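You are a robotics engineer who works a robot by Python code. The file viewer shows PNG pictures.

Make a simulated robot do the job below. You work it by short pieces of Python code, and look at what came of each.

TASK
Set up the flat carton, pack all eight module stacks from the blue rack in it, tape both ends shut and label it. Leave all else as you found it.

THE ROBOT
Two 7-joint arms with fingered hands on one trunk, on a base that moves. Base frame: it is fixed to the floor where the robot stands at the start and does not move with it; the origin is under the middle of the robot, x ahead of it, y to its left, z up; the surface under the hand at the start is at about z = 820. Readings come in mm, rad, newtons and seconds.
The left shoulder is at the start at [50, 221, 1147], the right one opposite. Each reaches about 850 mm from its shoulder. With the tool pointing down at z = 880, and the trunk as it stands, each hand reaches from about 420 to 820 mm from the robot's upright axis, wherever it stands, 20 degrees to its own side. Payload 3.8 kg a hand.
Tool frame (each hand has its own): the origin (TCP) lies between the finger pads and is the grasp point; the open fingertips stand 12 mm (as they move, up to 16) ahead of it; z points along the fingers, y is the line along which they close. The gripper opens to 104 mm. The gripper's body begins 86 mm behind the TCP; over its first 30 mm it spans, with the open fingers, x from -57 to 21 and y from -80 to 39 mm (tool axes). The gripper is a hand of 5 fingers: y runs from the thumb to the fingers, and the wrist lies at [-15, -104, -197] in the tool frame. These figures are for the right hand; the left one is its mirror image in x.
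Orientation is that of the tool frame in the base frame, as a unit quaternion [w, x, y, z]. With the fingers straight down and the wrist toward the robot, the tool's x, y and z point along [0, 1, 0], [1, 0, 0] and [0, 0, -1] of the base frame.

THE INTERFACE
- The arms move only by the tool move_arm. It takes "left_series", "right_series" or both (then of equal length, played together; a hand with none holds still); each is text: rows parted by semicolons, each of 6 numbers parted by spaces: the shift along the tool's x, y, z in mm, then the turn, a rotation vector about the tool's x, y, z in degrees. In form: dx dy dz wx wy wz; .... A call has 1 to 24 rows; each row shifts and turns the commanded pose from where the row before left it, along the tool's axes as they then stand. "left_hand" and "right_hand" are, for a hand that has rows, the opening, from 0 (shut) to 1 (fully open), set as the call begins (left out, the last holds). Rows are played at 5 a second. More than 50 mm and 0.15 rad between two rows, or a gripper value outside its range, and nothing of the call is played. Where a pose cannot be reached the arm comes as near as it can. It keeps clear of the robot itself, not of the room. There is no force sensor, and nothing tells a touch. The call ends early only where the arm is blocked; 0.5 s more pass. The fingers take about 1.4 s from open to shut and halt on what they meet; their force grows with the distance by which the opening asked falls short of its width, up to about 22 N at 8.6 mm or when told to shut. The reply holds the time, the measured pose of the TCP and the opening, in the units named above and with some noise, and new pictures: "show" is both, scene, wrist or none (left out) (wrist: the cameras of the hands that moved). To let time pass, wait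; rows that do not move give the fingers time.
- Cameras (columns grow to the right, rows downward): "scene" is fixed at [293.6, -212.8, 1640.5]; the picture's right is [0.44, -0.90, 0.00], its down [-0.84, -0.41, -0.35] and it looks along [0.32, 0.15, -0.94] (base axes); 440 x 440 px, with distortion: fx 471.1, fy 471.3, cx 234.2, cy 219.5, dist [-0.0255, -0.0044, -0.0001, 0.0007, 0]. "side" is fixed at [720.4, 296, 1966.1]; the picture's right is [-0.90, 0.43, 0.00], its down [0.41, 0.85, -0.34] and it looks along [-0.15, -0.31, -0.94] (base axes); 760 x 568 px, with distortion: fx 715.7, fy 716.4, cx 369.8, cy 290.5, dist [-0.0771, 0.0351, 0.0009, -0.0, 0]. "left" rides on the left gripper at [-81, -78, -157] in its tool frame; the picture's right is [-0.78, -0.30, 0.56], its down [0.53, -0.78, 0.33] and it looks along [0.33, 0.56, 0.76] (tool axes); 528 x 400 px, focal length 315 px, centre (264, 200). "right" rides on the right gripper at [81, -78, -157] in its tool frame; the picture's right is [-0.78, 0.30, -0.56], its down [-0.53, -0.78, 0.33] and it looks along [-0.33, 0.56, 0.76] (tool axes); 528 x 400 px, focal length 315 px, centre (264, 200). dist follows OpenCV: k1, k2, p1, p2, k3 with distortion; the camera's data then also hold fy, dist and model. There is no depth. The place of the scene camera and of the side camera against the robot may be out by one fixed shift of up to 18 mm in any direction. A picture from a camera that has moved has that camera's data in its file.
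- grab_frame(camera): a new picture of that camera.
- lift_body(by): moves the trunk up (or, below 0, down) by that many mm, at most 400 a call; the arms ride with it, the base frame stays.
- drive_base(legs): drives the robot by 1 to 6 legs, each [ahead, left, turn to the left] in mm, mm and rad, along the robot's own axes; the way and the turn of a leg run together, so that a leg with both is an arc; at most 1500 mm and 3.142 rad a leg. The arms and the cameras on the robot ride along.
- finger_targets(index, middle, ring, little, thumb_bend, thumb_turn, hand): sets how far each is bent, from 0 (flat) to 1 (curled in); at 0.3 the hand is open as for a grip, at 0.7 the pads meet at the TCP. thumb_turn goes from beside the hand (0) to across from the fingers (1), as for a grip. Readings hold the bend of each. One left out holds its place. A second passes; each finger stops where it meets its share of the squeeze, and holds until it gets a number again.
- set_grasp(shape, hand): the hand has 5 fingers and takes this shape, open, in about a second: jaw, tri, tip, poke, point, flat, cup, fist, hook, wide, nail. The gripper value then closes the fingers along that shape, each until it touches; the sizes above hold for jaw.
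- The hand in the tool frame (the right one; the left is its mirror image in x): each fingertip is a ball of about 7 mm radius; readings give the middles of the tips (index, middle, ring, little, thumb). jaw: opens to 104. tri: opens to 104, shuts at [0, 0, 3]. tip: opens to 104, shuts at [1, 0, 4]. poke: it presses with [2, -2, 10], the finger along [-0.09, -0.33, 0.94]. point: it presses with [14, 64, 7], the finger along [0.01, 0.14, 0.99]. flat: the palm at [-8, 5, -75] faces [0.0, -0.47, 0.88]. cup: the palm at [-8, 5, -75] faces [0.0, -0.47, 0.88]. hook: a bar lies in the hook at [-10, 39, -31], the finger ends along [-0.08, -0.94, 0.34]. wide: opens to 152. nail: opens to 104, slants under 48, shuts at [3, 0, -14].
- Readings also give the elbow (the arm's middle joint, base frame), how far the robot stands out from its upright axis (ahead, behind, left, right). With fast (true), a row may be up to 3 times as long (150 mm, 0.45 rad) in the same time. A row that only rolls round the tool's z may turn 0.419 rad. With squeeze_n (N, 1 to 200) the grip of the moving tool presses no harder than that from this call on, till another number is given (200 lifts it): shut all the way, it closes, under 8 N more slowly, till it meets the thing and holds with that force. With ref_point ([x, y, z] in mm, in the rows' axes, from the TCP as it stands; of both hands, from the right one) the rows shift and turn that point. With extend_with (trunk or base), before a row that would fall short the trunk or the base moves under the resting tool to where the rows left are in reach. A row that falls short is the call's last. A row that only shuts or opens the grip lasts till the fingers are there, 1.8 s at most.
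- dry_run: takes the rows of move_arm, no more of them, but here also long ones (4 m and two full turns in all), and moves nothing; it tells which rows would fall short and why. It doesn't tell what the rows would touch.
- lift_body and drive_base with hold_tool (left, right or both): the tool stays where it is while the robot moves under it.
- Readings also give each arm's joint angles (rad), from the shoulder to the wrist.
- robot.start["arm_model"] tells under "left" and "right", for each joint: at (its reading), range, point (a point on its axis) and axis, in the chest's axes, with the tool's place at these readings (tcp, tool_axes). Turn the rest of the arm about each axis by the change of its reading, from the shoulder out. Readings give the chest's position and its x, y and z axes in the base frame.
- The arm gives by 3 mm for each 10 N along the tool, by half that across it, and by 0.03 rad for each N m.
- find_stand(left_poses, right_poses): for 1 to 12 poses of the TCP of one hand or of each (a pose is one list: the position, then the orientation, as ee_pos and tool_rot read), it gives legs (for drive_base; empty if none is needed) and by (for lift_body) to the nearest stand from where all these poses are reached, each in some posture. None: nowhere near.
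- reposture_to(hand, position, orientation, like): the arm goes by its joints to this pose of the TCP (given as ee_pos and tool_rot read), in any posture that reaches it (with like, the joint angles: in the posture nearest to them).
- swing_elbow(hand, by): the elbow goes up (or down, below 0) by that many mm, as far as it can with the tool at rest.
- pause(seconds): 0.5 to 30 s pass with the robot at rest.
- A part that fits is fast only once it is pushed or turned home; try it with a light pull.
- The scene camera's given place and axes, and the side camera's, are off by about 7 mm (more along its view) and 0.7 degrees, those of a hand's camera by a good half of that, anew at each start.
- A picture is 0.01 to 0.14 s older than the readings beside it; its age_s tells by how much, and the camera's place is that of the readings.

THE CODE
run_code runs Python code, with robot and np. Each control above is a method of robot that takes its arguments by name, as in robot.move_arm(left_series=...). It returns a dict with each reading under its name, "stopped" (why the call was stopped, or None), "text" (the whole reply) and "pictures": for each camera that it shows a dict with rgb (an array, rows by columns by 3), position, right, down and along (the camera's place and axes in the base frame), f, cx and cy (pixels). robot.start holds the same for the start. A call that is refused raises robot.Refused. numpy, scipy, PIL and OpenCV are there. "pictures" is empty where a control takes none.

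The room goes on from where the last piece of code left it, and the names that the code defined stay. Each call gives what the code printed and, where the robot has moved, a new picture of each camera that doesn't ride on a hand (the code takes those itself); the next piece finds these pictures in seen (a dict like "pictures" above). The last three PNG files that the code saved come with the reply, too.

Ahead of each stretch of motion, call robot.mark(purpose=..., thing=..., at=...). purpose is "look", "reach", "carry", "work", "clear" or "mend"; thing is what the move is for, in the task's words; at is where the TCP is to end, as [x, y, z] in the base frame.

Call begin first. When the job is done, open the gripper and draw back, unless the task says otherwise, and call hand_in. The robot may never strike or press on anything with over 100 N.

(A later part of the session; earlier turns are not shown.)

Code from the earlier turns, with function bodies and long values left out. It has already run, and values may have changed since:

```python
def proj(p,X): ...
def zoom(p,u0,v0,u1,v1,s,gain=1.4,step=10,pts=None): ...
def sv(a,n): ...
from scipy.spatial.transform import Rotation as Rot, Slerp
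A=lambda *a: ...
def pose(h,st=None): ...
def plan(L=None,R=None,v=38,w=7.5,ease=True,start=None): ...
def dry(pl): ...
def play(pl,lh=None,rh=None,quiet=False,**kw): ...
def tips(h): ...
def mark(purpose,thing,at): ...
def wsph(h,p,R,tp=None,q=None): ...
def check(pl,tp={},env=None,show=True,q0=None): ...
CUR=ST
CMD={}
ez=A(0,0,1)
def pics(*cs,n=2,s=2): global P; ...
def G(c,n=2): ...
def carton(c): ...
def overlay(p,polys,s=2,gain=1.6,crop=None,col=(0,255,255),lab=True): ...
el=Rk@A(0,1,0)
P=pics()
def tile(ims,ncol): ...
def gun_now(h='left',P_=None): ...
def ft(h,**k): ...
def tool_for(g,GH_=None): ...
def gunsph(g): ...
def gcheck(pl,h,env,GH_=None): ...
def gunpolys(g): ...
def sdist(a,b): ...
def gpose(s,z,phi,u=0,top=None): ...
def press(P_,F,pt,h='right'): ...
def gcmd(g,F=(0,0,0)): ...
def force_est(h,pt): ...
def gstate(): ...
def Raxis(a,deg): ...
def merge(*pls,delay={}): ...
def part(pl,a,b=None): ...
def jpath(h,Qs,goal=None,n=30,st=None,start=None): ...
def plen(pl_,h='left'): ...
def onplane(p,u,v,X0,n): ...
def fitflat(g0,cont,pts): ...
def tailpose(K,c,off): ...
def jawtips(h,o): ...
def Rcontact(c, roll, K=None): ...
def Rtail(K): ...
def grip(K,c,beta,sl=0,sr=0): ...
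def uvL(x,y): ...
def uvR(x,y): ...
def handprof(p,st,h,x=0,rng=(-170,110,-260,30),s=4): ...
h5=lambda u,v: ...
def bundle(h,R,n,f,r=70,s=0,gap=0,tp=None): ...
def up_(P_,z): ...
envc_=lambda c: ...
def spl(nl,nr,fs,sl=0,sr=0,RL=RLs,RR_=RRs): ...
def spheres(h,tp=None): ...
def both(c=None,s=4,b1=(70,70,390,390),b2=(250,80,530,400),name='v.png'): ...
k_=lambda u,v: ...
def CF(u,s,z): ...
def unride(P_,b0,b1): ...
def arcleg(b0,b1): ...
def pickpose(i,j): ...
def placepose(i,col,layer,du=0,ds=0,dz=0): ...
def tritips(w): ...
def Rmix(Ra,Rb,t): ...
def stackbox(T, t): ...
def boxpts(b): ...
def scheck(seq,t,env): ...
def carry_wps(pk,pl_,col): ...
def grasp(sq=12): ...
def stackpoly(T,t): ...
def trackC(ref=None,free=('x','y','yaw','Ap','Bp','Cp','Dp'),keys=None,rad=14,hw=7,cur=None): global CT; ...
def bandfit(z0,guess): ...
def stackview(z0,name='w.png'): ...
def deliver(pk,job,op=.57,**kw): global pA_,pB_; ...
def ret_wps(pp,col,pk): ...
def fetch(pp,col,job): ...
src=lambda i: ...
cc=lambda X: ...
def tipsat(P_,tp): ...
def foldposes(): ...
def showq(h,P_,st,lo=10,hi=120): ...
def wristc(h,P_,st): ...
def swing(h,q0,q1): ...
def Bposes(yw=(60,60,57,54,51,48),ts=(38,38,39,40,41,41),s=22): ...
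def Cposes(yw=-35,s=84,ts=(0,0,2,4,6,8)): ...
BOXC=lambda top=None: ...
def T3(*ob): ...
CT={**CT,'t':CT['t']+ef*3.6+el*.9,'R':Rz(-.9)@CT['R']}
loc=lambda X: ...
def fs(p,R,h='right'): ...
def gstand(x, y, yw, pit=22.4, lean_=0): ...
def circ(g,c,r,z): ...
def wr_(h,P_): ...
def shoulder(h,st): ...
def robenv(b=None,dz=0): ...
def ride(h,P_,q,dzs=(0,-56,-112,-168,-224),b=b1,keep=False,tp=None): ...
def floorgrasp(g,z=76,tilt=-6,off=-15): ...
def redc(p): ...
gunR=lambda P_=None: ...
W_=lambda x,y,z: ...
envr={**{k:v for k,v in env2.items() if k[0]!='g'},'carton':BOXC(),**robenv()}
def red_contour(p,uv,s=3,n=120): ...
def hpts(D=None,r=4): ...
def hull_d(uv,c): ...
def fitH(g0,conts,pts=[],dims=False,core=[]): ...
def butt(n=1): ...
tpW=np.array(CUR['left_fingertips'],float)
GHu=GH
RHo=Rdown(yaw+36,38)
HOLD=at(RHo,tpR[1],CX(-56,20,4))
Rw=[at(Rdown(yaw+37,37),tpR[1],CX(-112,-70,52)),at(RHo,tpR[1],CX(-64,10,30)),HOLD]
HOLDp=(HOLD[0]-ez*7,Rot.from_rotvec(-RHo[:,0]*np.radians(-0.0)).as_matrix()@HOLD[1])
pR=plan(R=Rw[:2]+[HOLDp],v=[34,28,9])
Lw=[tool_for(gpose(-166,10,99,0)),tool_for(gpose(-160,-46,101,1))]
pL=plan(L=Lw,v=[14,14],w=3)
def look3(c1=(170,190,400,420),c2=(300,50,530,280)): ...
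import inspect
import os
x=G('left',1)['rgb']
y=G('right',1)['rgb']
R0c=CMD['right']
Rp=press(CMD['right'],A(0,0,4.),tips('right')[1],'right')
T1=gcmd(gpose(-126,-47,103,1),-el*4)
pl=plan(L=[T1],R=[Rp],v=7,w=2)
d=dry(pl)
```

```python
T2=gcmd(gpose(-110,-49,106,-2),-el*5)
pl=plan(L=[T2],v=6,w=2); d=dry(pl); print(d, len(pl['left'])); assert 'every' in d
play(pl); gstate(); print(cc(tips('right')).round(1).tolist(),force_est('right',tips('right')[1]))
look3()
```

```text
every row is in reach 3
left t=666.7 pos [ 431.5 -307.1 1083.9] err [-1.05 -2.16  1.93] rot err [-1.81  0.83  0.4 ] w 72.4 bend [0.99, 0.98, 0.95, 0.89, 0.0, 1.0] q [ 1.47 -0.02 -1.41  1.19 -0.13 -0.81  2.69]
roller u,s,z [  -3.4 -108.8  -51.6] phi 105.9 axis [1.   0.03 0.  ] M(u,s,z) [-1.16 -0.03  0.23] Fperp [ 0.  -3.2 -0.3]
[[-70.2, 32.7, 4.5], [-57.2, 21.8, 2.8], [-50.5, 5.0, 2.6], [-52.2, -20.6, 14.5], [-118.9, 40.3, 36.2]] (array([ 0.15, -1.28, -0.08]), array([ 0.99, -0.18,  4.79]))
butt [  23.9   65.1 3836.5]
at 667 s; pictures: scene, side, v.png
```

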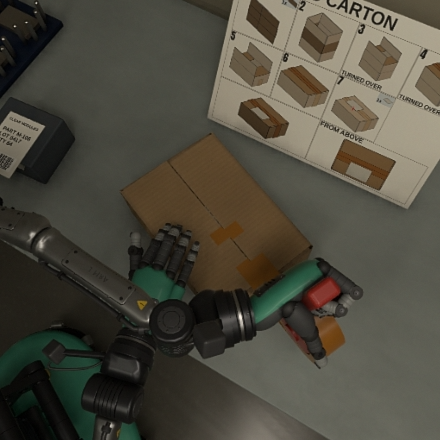

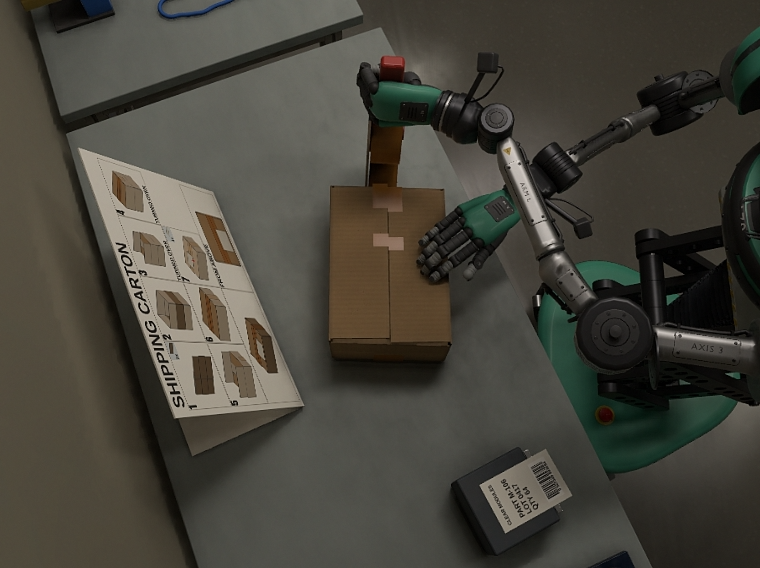

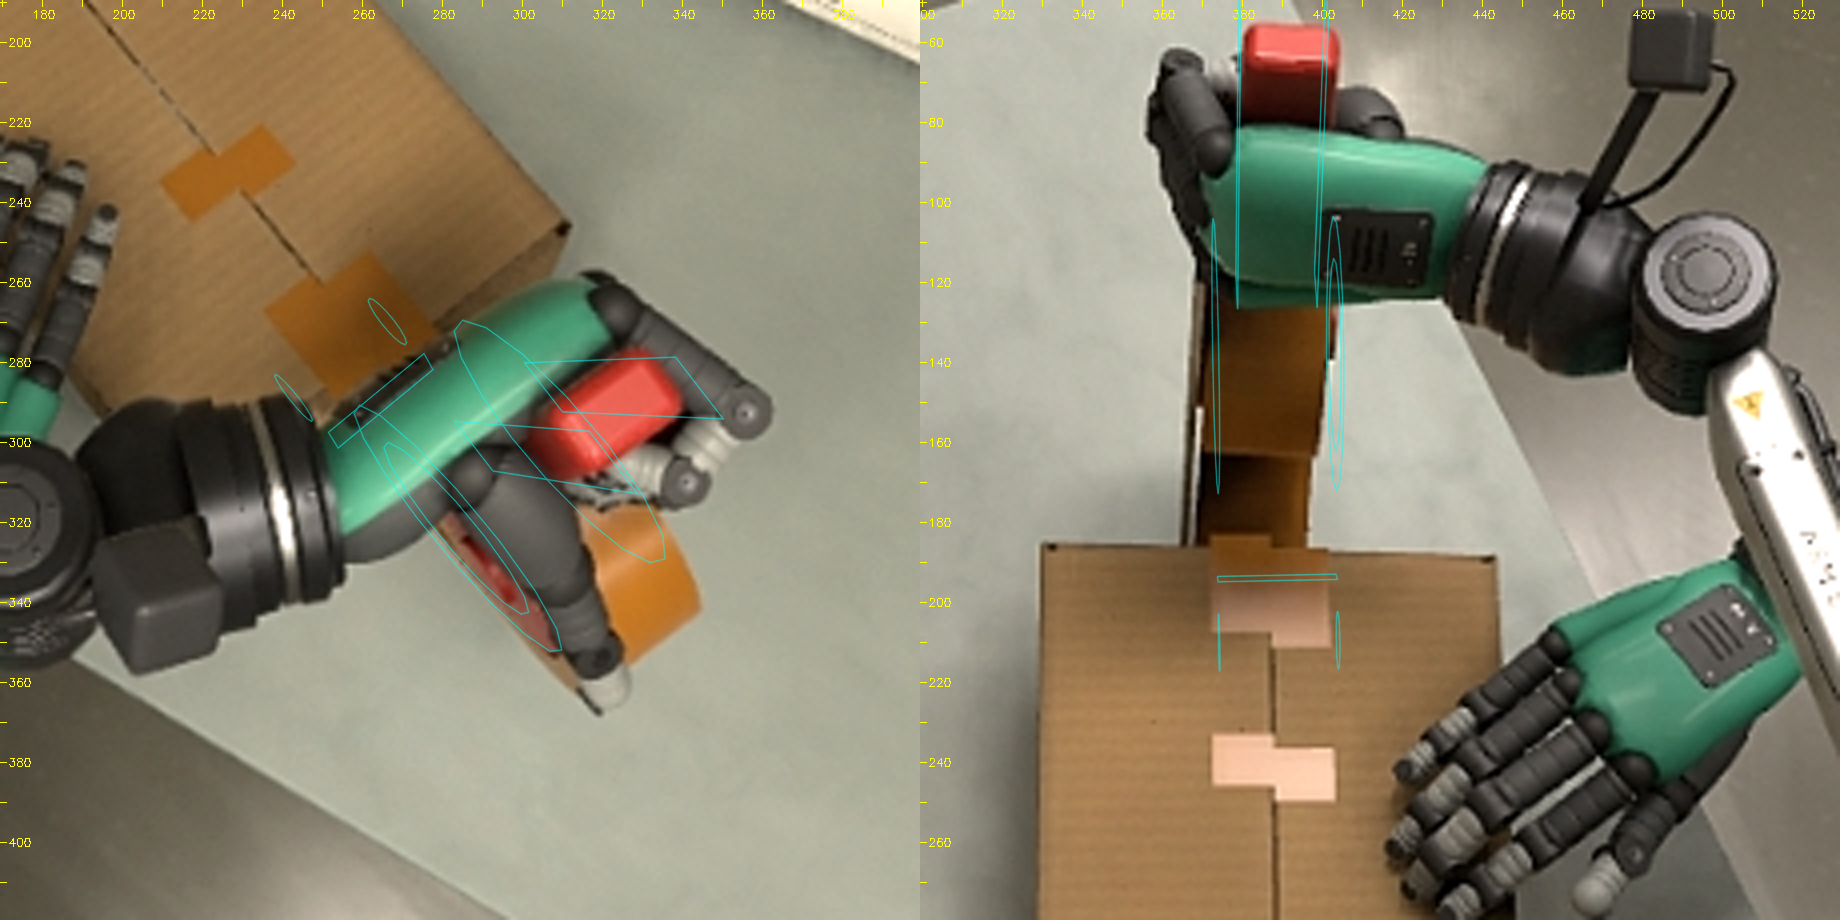

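```python
import re
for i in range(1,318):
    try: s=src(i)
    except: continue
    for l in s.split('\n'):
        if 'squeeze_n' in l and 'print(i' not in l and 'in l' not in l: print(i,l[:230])
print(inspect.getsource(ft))
pics(n=2)
sv(tile([zoom(P['left'],100,80,400,380,3,1.8),zoom(P['right'],100,40,400,340,3,2.2)],2),'w.png')
print(CUR['text'])
```

```text
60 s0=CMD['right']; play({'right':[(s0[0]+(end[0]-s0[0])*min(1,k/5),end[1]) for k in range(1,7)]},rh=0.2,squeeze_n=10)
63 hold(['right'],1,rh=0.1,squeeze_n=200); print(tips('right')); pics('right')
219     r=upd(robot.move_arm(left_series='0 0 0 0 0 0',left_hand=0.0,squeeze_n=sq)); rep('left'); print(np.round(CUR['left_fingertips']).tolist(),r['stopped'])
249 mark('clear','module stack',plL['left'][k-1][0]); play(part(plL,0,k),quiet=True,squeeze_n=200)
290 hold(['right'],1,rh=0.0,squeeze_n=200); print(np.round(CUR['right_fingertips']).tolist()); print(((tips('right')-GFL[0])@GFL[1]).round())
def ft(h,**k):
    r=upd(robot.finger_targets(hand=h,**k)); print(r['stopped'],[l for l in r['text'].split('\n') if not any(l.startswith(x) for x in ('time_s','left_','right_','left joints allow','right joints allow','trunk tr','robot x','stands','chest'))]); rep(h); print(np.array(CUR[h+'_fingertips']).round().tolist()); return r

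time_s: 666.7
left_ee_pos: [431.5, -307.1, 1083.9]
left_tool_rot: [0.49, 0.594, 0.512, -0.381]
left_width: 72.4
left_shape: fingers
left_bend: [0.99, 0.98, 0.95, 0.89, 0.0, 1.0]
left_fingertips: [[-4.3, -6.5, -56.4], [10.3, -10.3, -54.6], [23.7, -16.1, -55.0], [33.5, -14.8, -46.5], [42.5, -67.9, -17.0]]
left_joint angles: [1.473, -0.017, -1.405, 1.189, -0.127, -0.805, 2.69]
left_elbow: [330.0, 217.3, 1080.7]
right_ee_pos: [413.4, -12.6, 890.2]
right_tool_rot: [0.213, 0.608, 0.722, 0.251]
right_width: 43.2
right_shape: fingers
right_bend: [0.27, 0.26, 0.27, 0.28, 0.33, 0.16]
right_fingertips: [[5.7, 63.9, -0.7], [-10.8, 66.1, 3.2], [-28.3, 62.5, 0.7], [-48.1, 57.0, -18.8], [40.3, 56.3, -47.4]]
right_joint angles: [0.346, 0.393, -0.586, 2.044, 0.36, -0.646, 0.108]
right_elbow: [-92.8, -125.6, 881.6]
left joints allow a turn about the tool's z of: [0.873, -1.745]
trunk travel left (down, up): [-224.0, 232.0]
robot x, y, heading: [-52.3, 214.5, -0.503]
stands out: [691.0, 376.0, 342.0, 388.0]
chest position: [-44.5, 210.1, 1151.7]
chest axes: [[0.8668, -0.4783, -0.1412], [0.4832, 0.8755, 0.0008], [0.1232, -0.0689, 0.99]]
at 667 s; pictures: w.png
```

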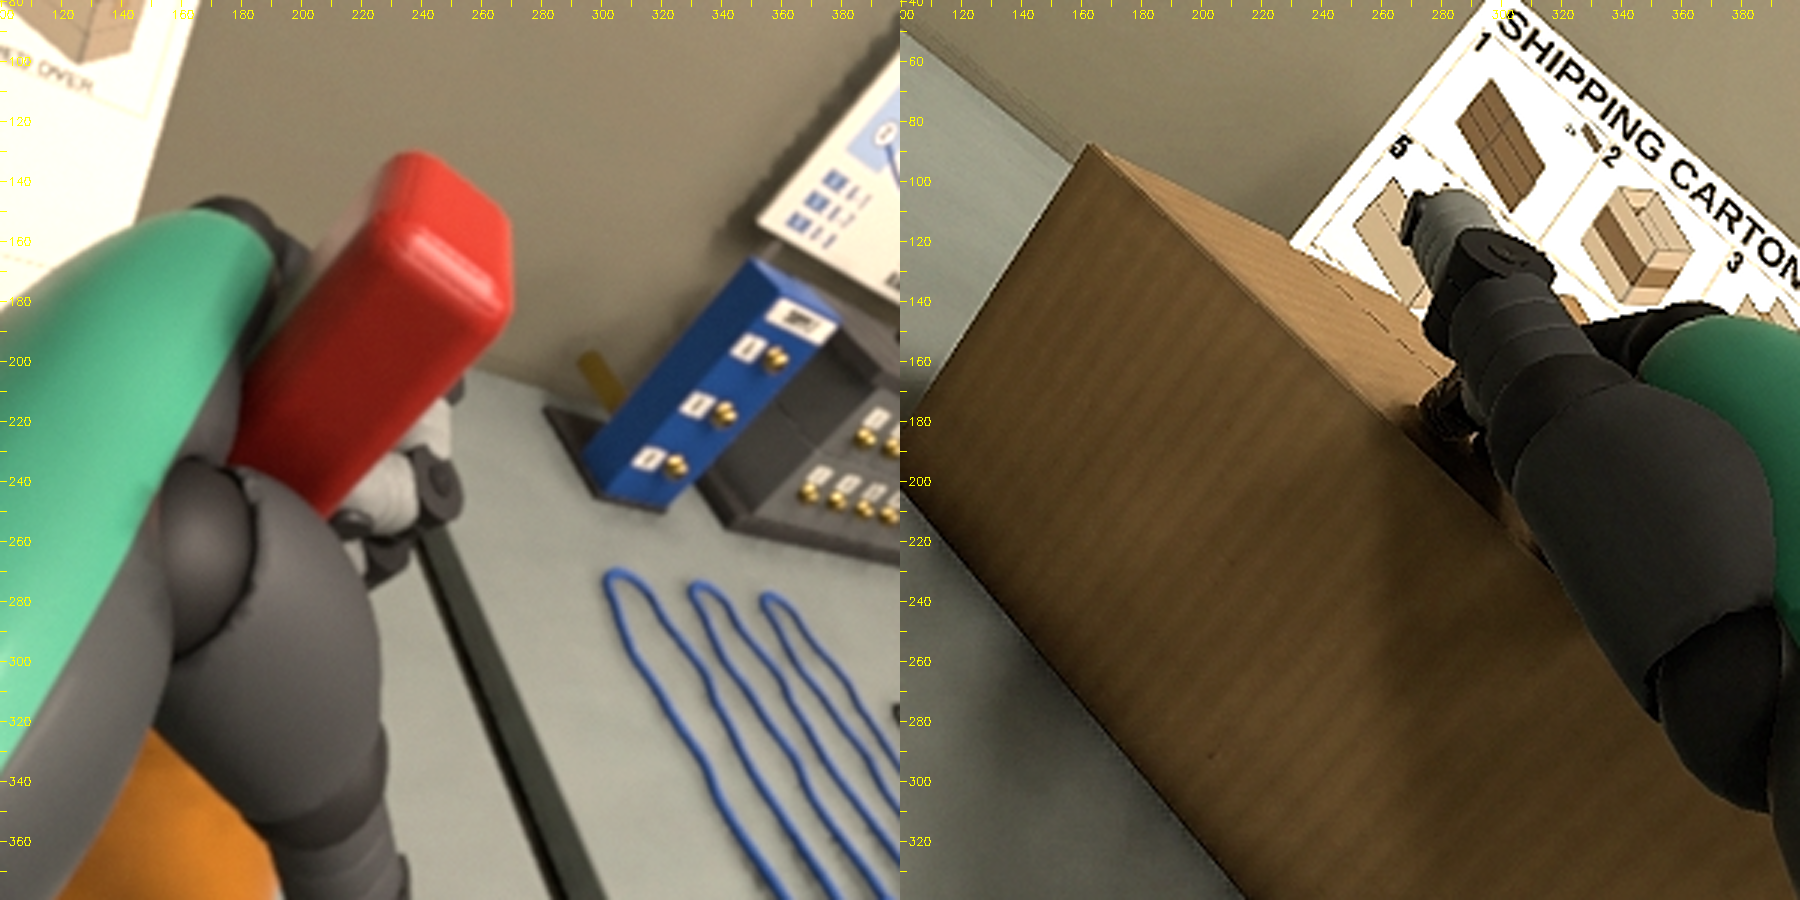

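```python
Rp2=press(CMD['right'],A(0,0,4.)+el*1.5,tips('right')[1],'right'); print(Rp2[0]-CMD['right'][0])
T3_=gcmd(gpose(-93,-51,110,-5),-el*6)
pl=plan(L=[T3_],R=[Rp2],v=5,w=1.5); d=dry(pl); print(d, len(pl['left'])); assert 'every' in d
play(pl); gstate(); print(cc(tips('right')).round(1).tolist(),force_est('right',tips('right')[1]))
look3()
```

```text
[-2.78 -2.77 -7.01]
every row is in reach 4
left t=668.0 pos [ 427.  -301.7 1071.1] err [-5.14 -1.59  2.86] rot err [-3.17  1.52  0.45] w 72.3 bend [0.99, 0.98, 0.94, 0.88, 0.0, 1.0] q [ 1.47 -0.01 -1.42  1.21 -0.11 -0.83  2.65]
right t=668.0 pos [410.6 -12.7 887.4] err [ 1.1   4.68 15.18] rot err [ 0.21 -3.17  0.68] w 44.7 bend [0.25, 0.24, 0.26, 0.28, 0.33, 0.16] q [ 0.35  0.4  -0.59  2.05  0.36 -0.67  0.11]
roller u,s,z [-11.1 -96.  -56.7] phi 108.7 axis [ 1.    0.03 -0.  ] M(u,s,z) [-2.05 -0.02  0.26] Fperp [-0.1 -6.  -1. ]
[[-69.7, 31.9, 2.2], [-56.0, 19.4, 2.1], [-50.6, 4.5, 1.5], [-54.1, -21.0, 11.5], [-120.9, 39.9, 32.9]] (array([ 0.12, -1.84,  0.4 ]), array([1.12, 1.54, 6.81]))
butt [  21.7   61.8 3735.3]
at 668 s; pictures: scene, side, v.png
```

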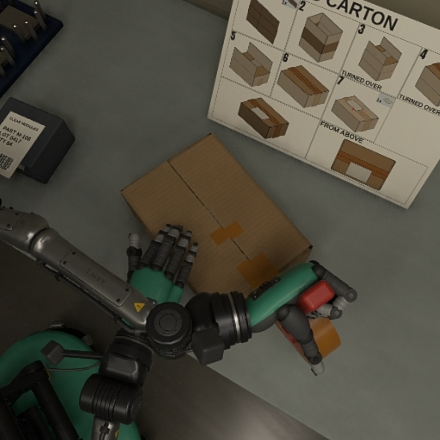

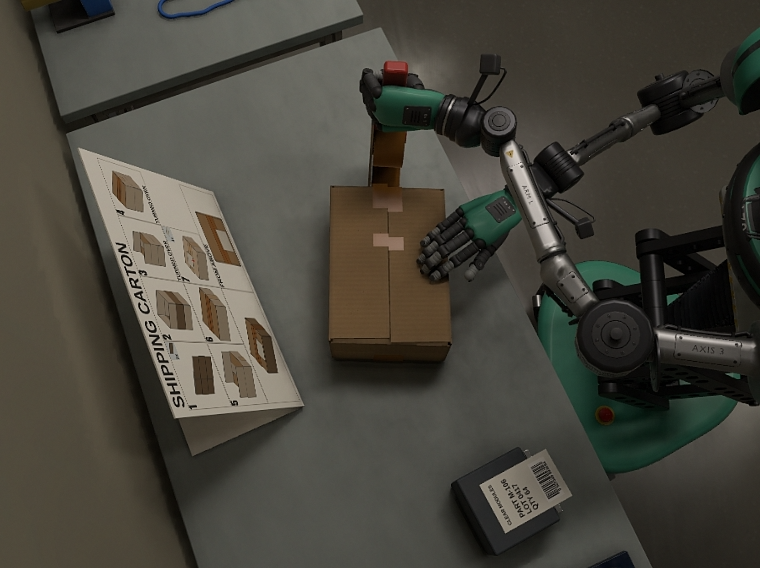

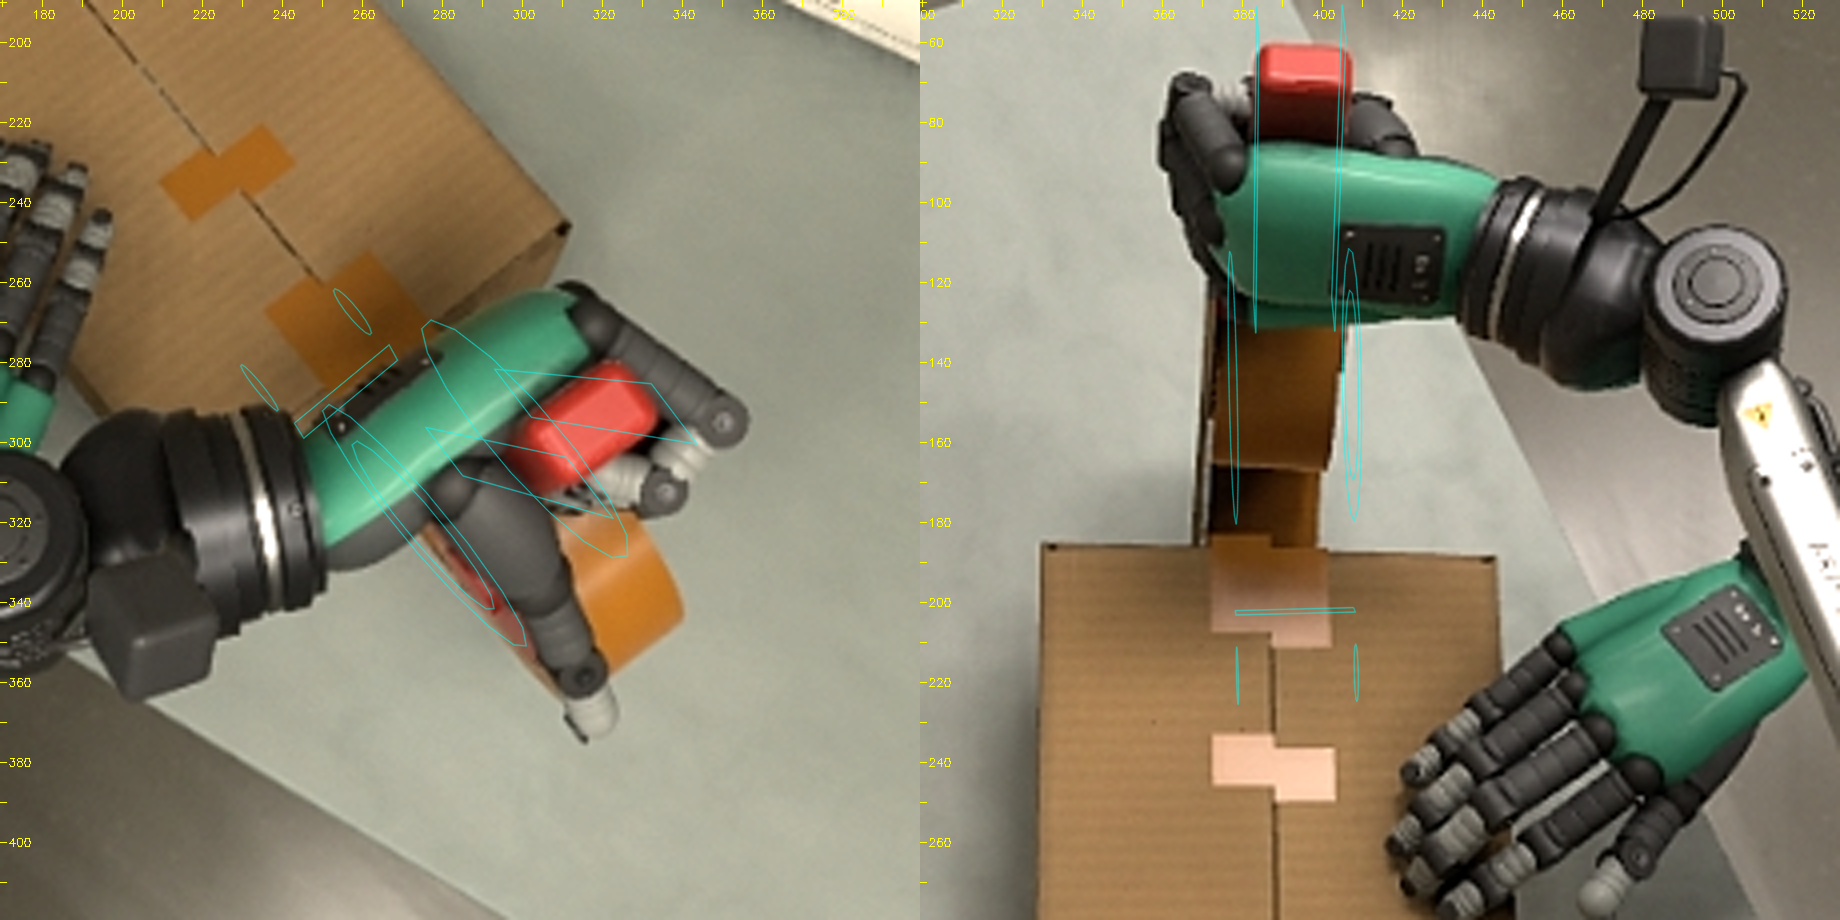

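```python
p,R=CMD['left']
pl=plan(L=[(p+A(0,0,50)-el*1.5,R)],v=8); d=dry(pl); print(d,len(pl['left'])); assert 'every' in d
mark('work','tape on the carton top',pl['left'][-1][0]); play(pl); gstate(); print(cc(tips('right')).round(1).tolist(),force_est('right',tips('right')[1]))
look3()
```

```text
every row is in reach 8
left t=670.1 pos [ 427.6 -305.9 1120.1] err [-3.88 -4.45  1.86] rot err [-2.88  1.61  0.33] w 71.7 bend [0.99, 0.98, 0.95, 0.89, 0.08, 1.0] q [ 1.55 -0.01 -1.37  1.22  0.02 -0.85  2.54]
roller u,s,z [ -9.1 -98.6  -7. ] phi 108.9 axis [ 1.    0.03 -0.  ] M(u,s,z) [-1.92  0.11  0.19] Fperp [-0.4 -5.7 -1.2]
[[-70.4, 31.4, 2.9], [-57.7, 19.2, 2.7], [-52.3, 2.5, 2.7], [-52.0, -25.9, 12.7], [-118.2, 35.7, 34.3]] (array([ 0.17, -1.87,  0.06]), array([1.37, 0.37, 6.95]))
butt [  21.7   61.8 3751.5]
at 670 s; pictures: scene, side, v.png
```

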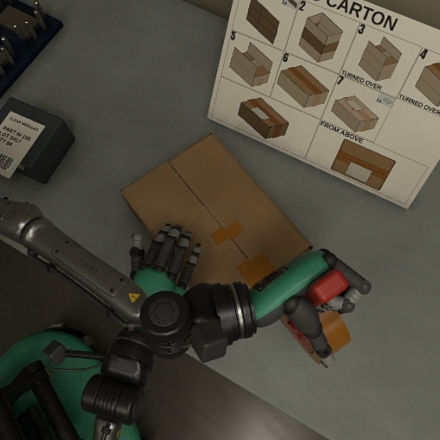

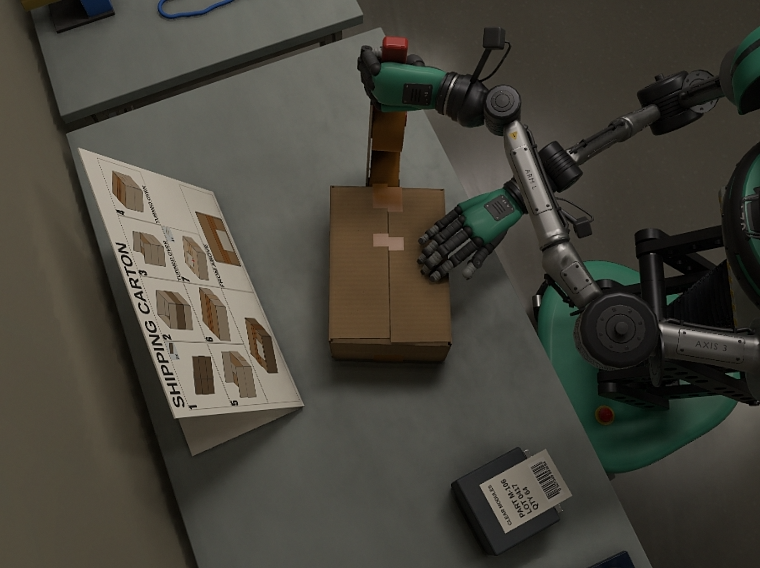

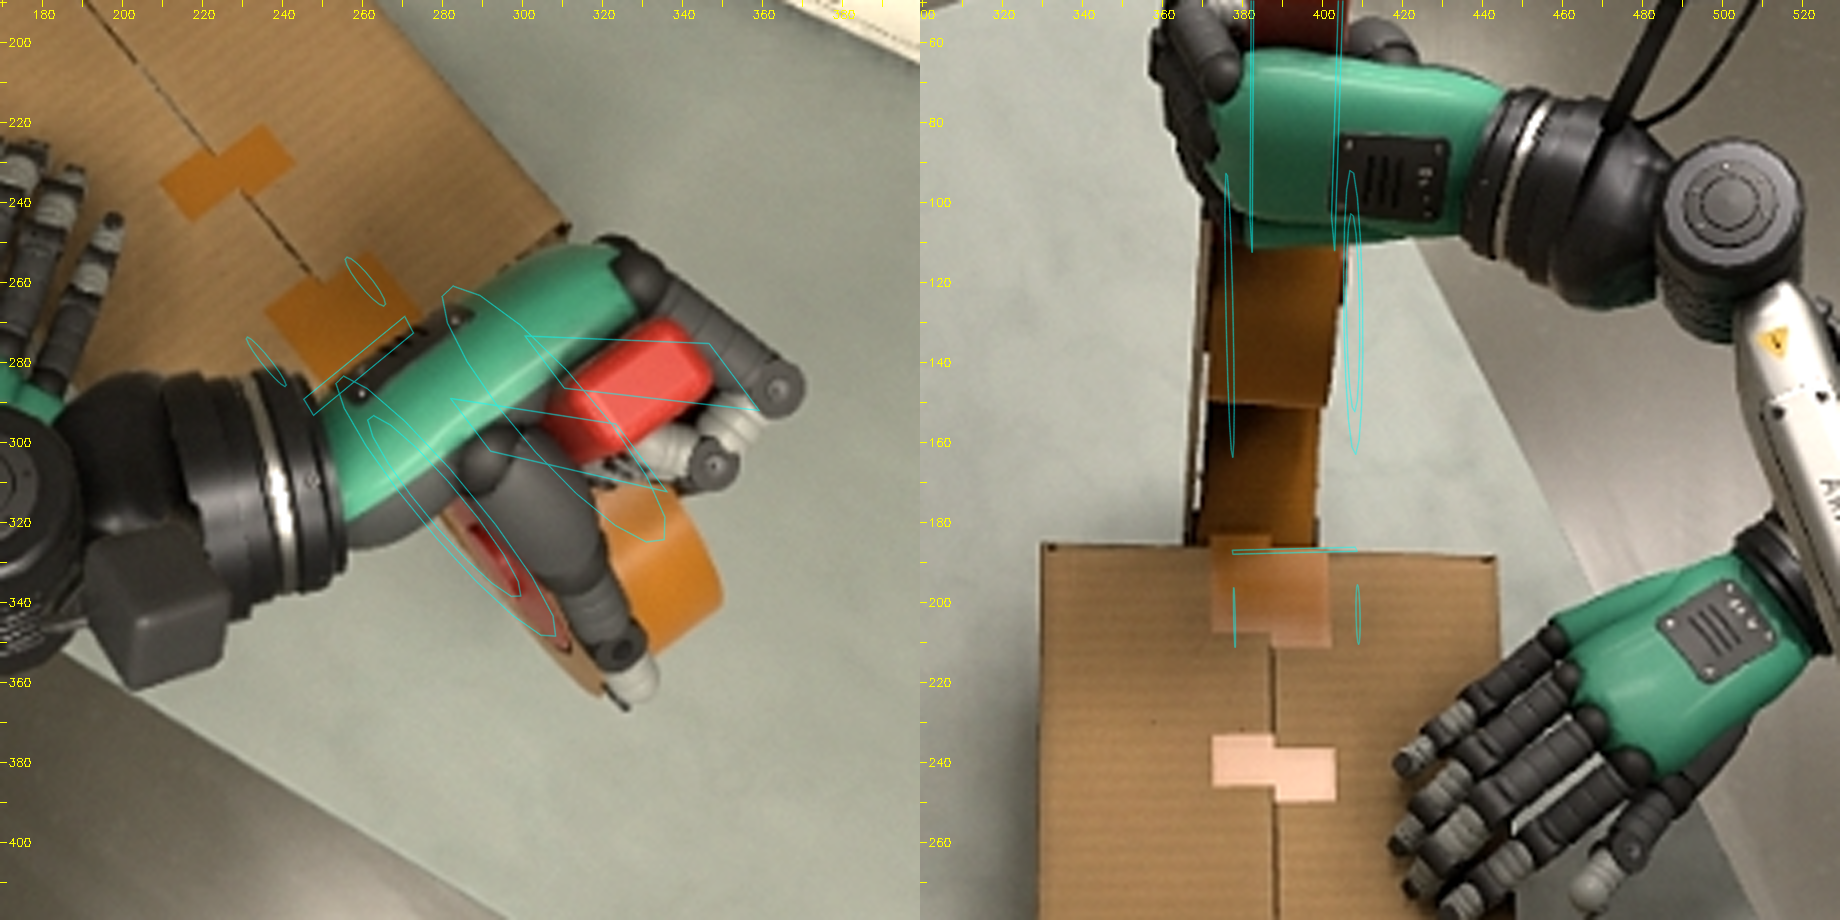

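```python
def GHp(a,base=None):
    t,Rr=base or GHu; c=t+Rr@A(-244,28,0); Q=Rot.from_rotvec(Rr[:,2]*np.radians(a)).as_matrix(); return (c+Q@(t-c),Q@Rr)
for a in (0,5,8,11,-11):
    GH=GHp(a); print(a,end=' '); gstate()
def gc2(s,z,ph,u,a,F=(0,0,0)):
    g=gpose(s,z,ph,u); return press(tool_for(g,GHp(a)),np.array(F,float),g[0],'left')
GH=GHp(10.4)
c=gun_now(P_=CMD['left']); print('cmd now',cc(c[0]).round(1))
T=gc2(-141.5,-21,98.5,-8,10.4,-el*6); print(T[0]-CMD['left'][0],np.degrees(Rot.from_matrix(T[1]@CMD['left'][1].T).as_rotvec()))
```

```text
0 roller u,s,z [ -9.1 -98.6  -7. ] phi 108.9 axis [ 1.    0.03 -0.  ] M(u,s,z) [-1.92  0.11  0.19] Fperp [-0.4 -5.7 -1.2]
5 roller u,s,z [  -8.5 -118.4  -15.3] phi 104.0 axis [ 1.    0.03 -0.  ] M(u,s,z) [-1.92  0.11  0.19] Fperp [-0.4 -5.7 -0.6]
8 roller u,s,z [  -8.2 -130.5  -19.5] phi 101.0 axis [ 1.    0.03 -0.  ] M(u,s,z) [-1.92  0.11  0.19] Fperp [-0.3 -5.7 -0.3]
11 roller u,s,z [  -7.8 -142.9  -23.1] phi 98.0 axis [ 1.    0.03 -0.  ] M(u,s,z) [-1.92  0.11  0.19] Fperp [-0.3 -5.6  0.1]
-11 roller u,s,z [-10.3 -58.3  17.3] phi 119.9 axis [ 1.    0.03 -0.  ] M(u,s,z) [-1.92  0.11  0.19] Fperp [-0.6 -5.5 -2.5]
cmd now [[  -5.  -122.2  -17.3]]
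[-3.31  0.03 -1.86] [-0.85  0.39 -0.  ]
at 670 s; pictures: none, as the robot has not moved
```

```python
W=[gc2(-141.5,-9,97.5,-6,10,-el*4),gc2(-142,3,96,-5,8,-el*1.5),gc2(-138,18,95,-5,7)]
pl=plan(L=W,v=7,w=2.2); d=dry(pl); print(d,len(pl['left'])); assert 'every' in d
mark('work','tape on the carton top',pl['left'][-1][0]); play(pl); GH=GHp(7); gstate(); print(cc(tips('right')).round(1).tolist(),force_est('right',tips('right')[1]))
look3()
sv(tile([zoom(P['side'],340,110,440,210,9,2.2),zoom(P['scene'],230,220,370,360,6,2.2)],2),'w.png')
```

```text
every row is in reach 9
left t=673.1 pos [ 432.  -293.1 1171.9] err [-0.15 -0.45  0.88] rot err [ 0.35 -0.1   0.05] w 73.7 bend [0.99, 0.99, 0.97, 0.92, 0.0, 1.0] q [ 1.57  0.03 -1.3   1.27  0.04 -0.82  2.57]
roller u,s,z [  -5.3 -137.1   19.6] phi 95.4 axis [ 1.  0. -0.] M(u,s,z) [0.21 0.04 0.03] Fperp [-0.1  0.7 -0.1]
[[-70.4, 31.1, 3.7], [-56.8, 18.4, 4.1], [-51.8, 2.1, 3.9], [-53.4, -22.7, 14.3], [-120.1, 38.6, 34.9]] (array([-0.18, -2.  ,  0.3 ]), array([1.3 , 0.95, 7.22]))
butt [  29.7   72.  4124.3]
at 673 s; pictures: scene, side, v.png, w.png
```

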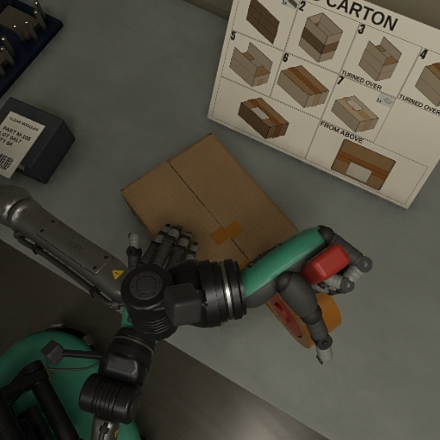

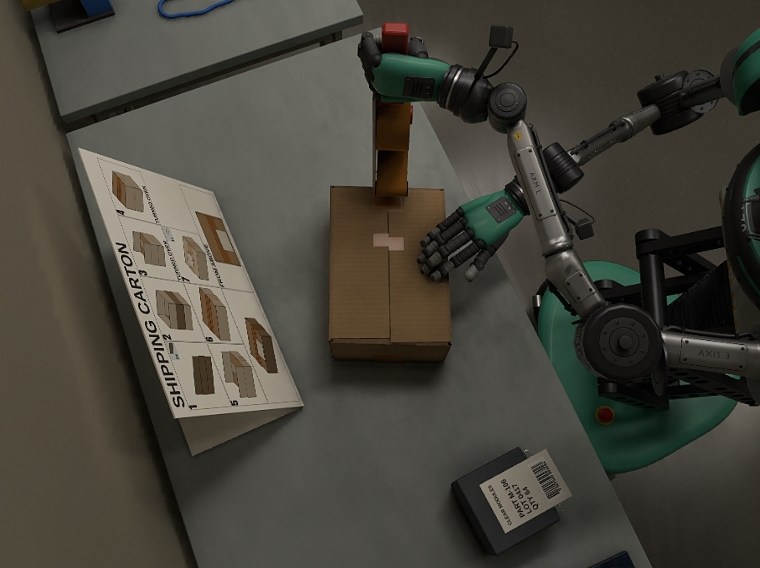

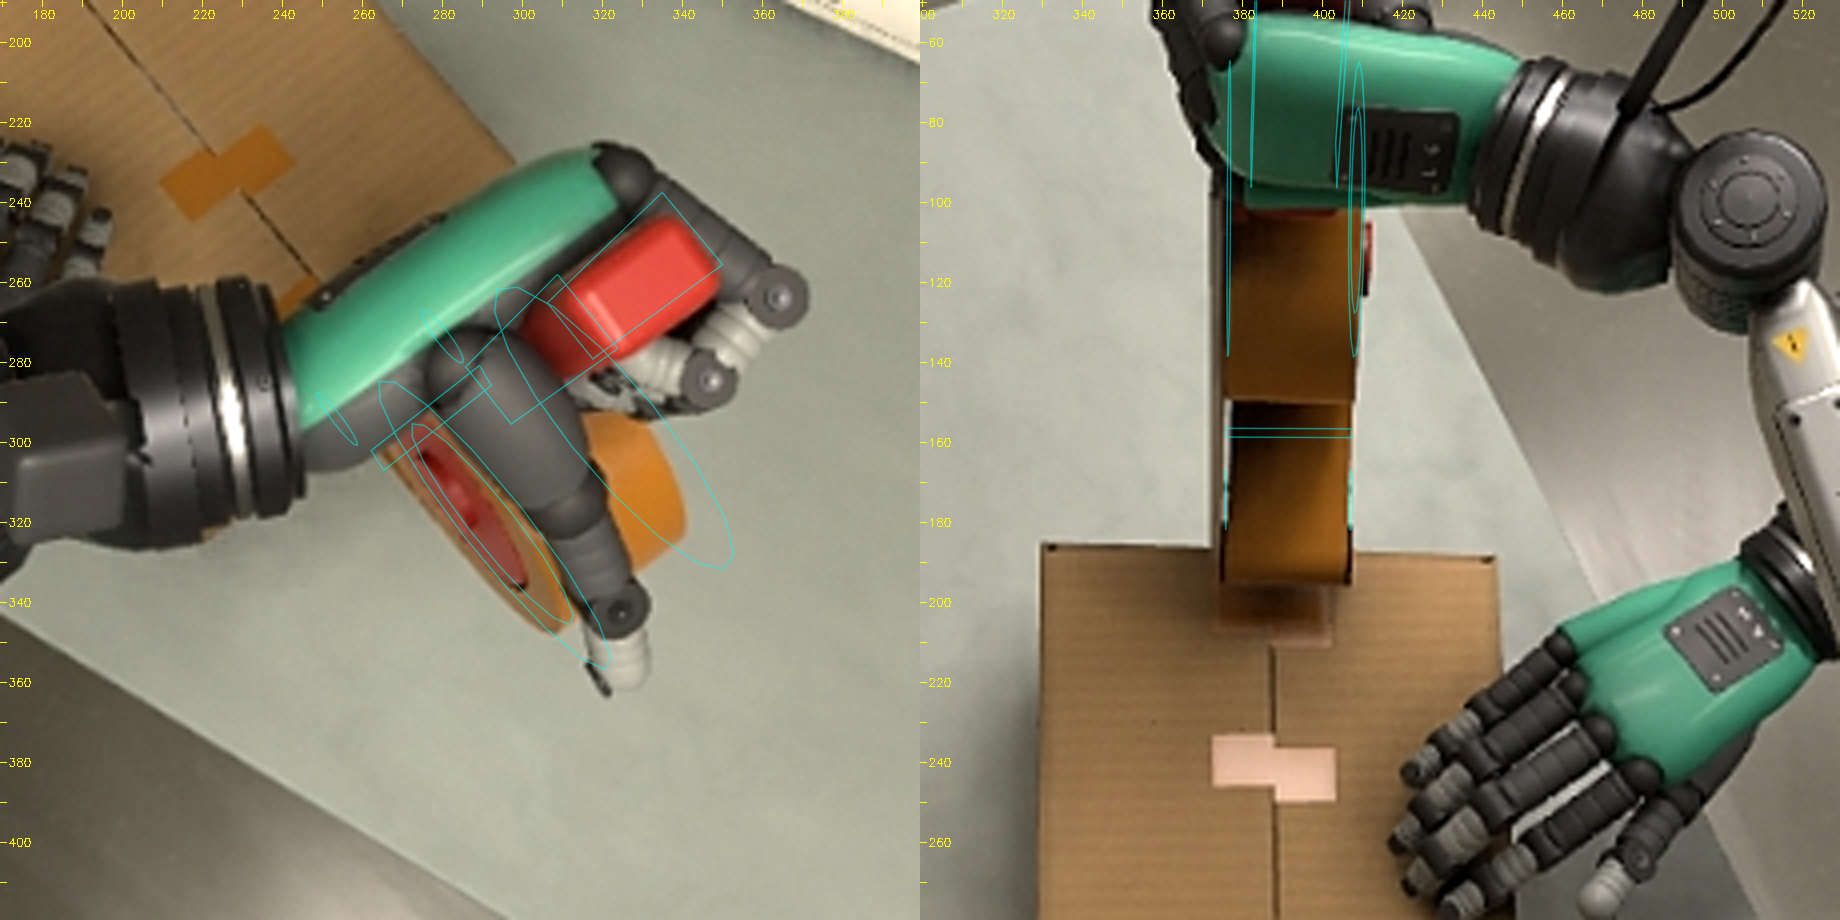

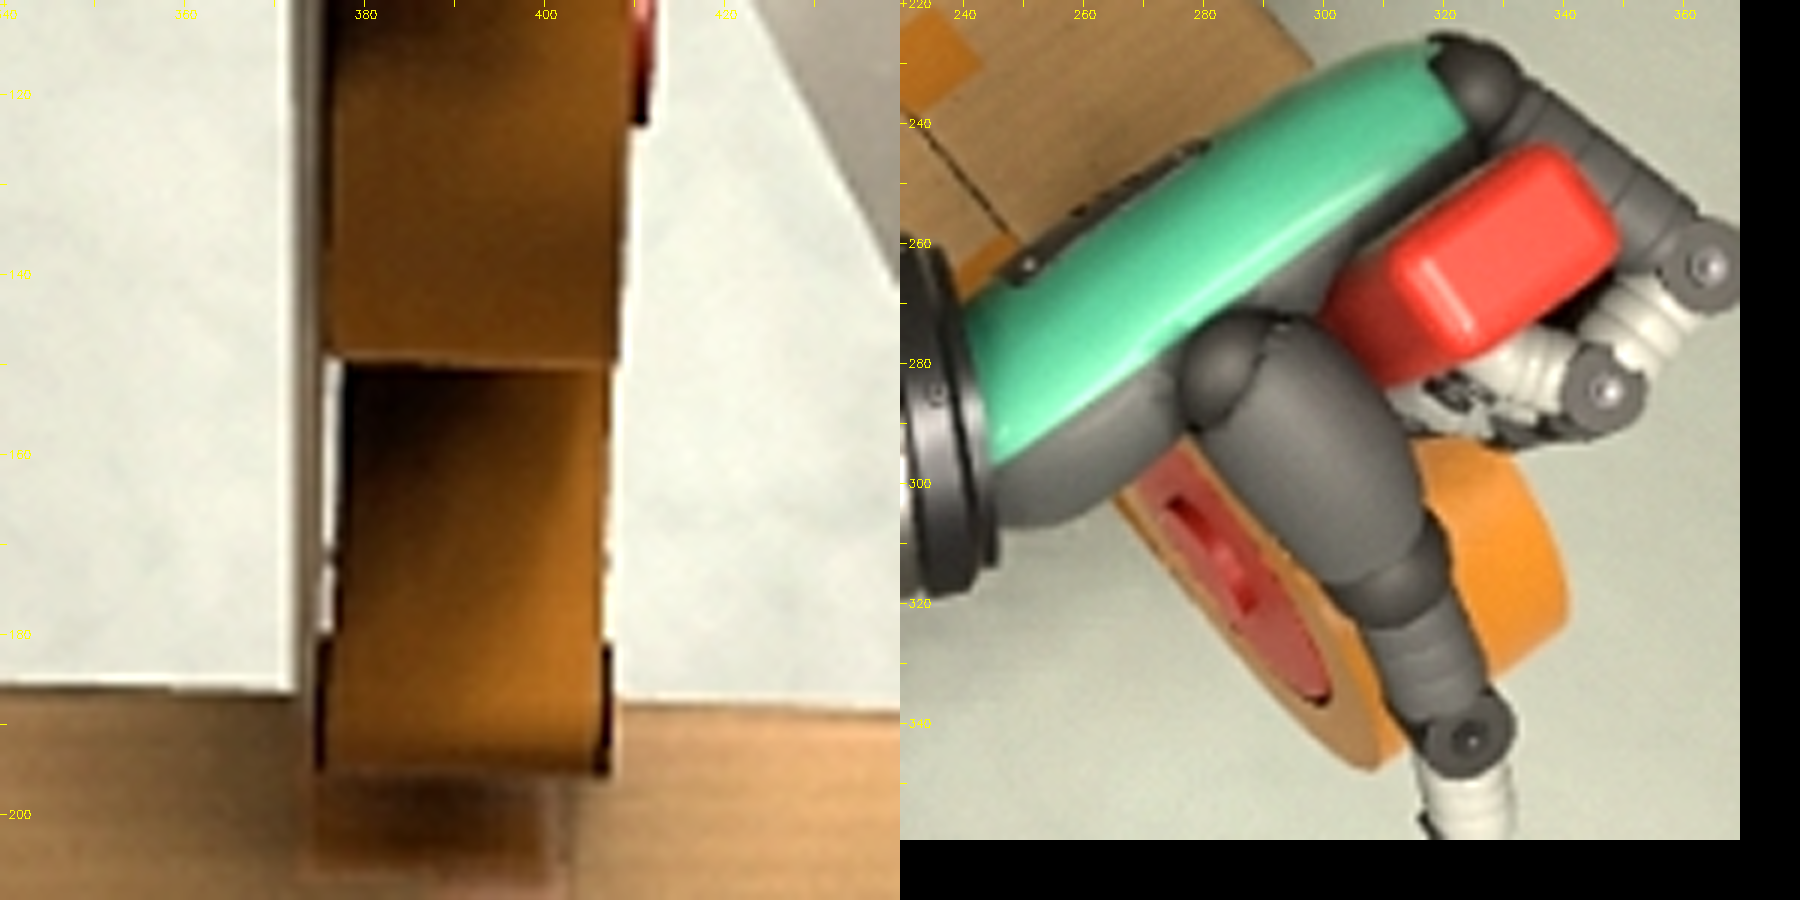

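```python
S_,D_=P['scene'],P['side']
for a in (0,1,2,3):
    GH=GHp(a); g=gun_now(); print(a,cc(g[0]).round(1),proj(D_,np.array([g[0]+g[1]@A(0,0,z) for z in (26,-26)])).round(1).tolist(),proj(S_,g[0]+g[1]@A(-106.7,58.3,26)).round(1))
print(carton(CT).keys())
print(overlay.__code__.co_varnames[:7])
GH=GHp(1.5)
gp={**gunpolys(gun_now()),**{k:v for k,v in carton(CT).items() if k in('Bp','Cp')}}
sv(tile([overlay(S_,gp,3,1.8,(100,110,400,410)),overlay(D_,gp,3,1.8,(250,70,550,370))],2),'v.png')
```

```text
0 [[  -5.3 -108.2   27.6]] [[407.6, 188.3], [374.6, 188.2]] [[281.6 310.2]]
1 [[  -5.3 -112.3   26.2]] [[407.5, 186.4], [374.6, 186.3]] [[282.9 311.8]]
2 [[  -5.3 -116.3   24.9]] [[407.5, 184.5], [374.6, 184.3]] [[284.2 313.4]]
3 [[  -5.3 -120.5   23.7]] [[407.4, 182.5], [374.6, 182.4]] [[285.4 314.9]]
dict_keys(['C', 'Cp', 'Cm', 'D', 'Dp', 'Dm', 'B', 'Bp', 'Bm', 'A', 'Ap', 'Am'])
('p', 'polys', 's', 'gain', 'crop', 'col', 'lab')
at 673 s; pictures: v.png
```

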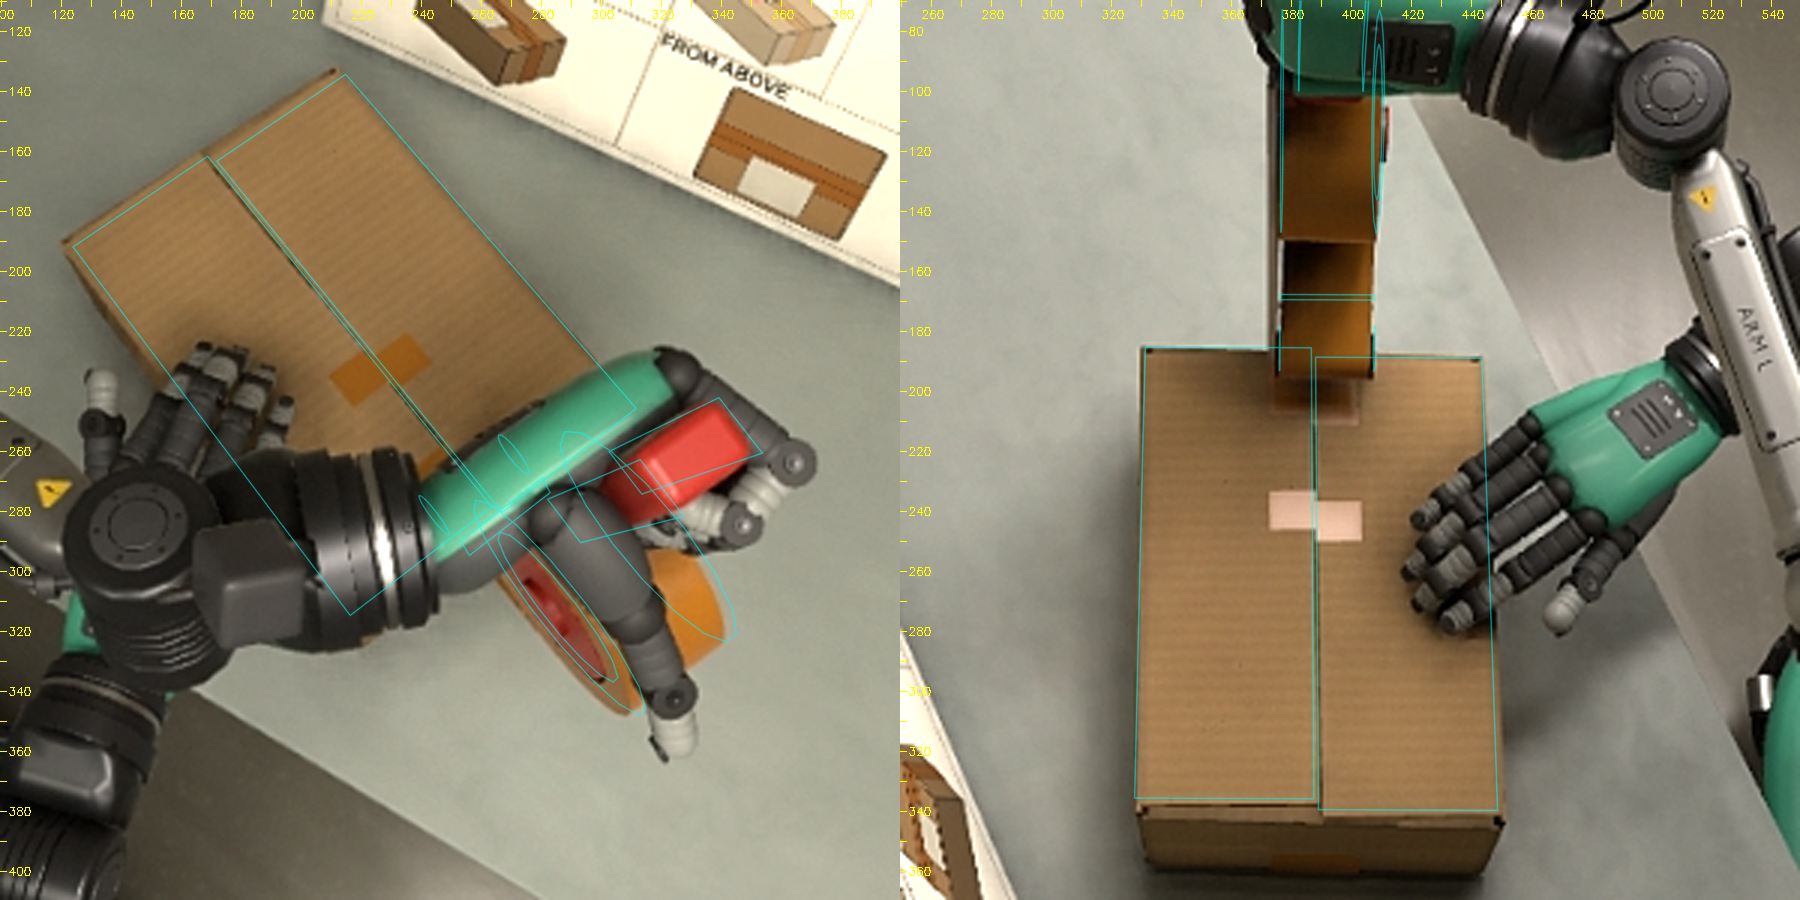

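```python
GH=GHp(1)
W=[gc2(-120,17,97,-2,1),gc2(-121,7,94,-1,1,ez*6),gc2(-95,5,91,-1,1.5,ez*7),gc2(-55,5,89,-1,2,ez*7)]
pl=plan(L=W,v=[8,6,10,13],w=2.5); d=dry(pl); print(d,len(pl['left'])); assert 'every' in d
Wr,Nr=wsph('right',*pose('right'),None,np.array(CUR['right_joint angles']))
qs=check(pl,env=envr); print([round(sdist(Wr,wsph('left',*x,tpW,q)[0])[0]) for x,q in zip(pl['left'],qs['left'])],[round(sdist(Wr,gunsph(gun_now('left',x)))[0]) for x in pl['left']])
mark('work','tape on the carton top',pl['left'][-1][0]); play(pl); GH=GHp(2); gstate(); print(cc(tips('right')).round(1).tolist(),force_est('right',tips('right')[1]))
look3((130,150,360,380),(290,80,520,310))
```

```text
every row is in reach 13
left 13 rows, ik err 0.3 q [ 1.33  0.32 -1.1   1.58 -0.03 -0.75  2.61] {}
hand-hand 112 at row 4
[120, 118, 115, 111, 110, 111, 111, 111, 110, 109, 109, 109, 109] [78, 83, 84, 85, 82, 76, 69, 62, 54, 45, 36, 28, 24]
left t=676.2 pos [ 480.8 -197.  1171.4] err [-2.42  1.89  6.17] rot err [ 1.93 -1.29 -0.04] w 72.7 bend [0.99, 0.99, 0.97, 0.94, 0.0, 1.0] q [ 1.37  0.32 -1.11  1.58  0.02 -0.77  2.56]
roller u,s,z [ -9.3 -42.5   8.9] phi 91.9 axis [ 1.    0.   -0.02] M(u,s,z) [ 1.34 -0.18 -0.02] Fperp [ 0.6  4.2 -0.4]
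[[-70.3, 30.6, 3.6], [-57.6, 19.0, 2.1], [-51.9, 2.6, 2.1], [-55.1, -22.0, 12.3], [-121.3, 39.6, 33.5]] (array([ 0.03, -1.94,  0.07]), array([1.41, 0.28, 7.13]))
butt [  33.4   76.6 4117.4]
at 676 s; pictures: scene, side, v.png
```

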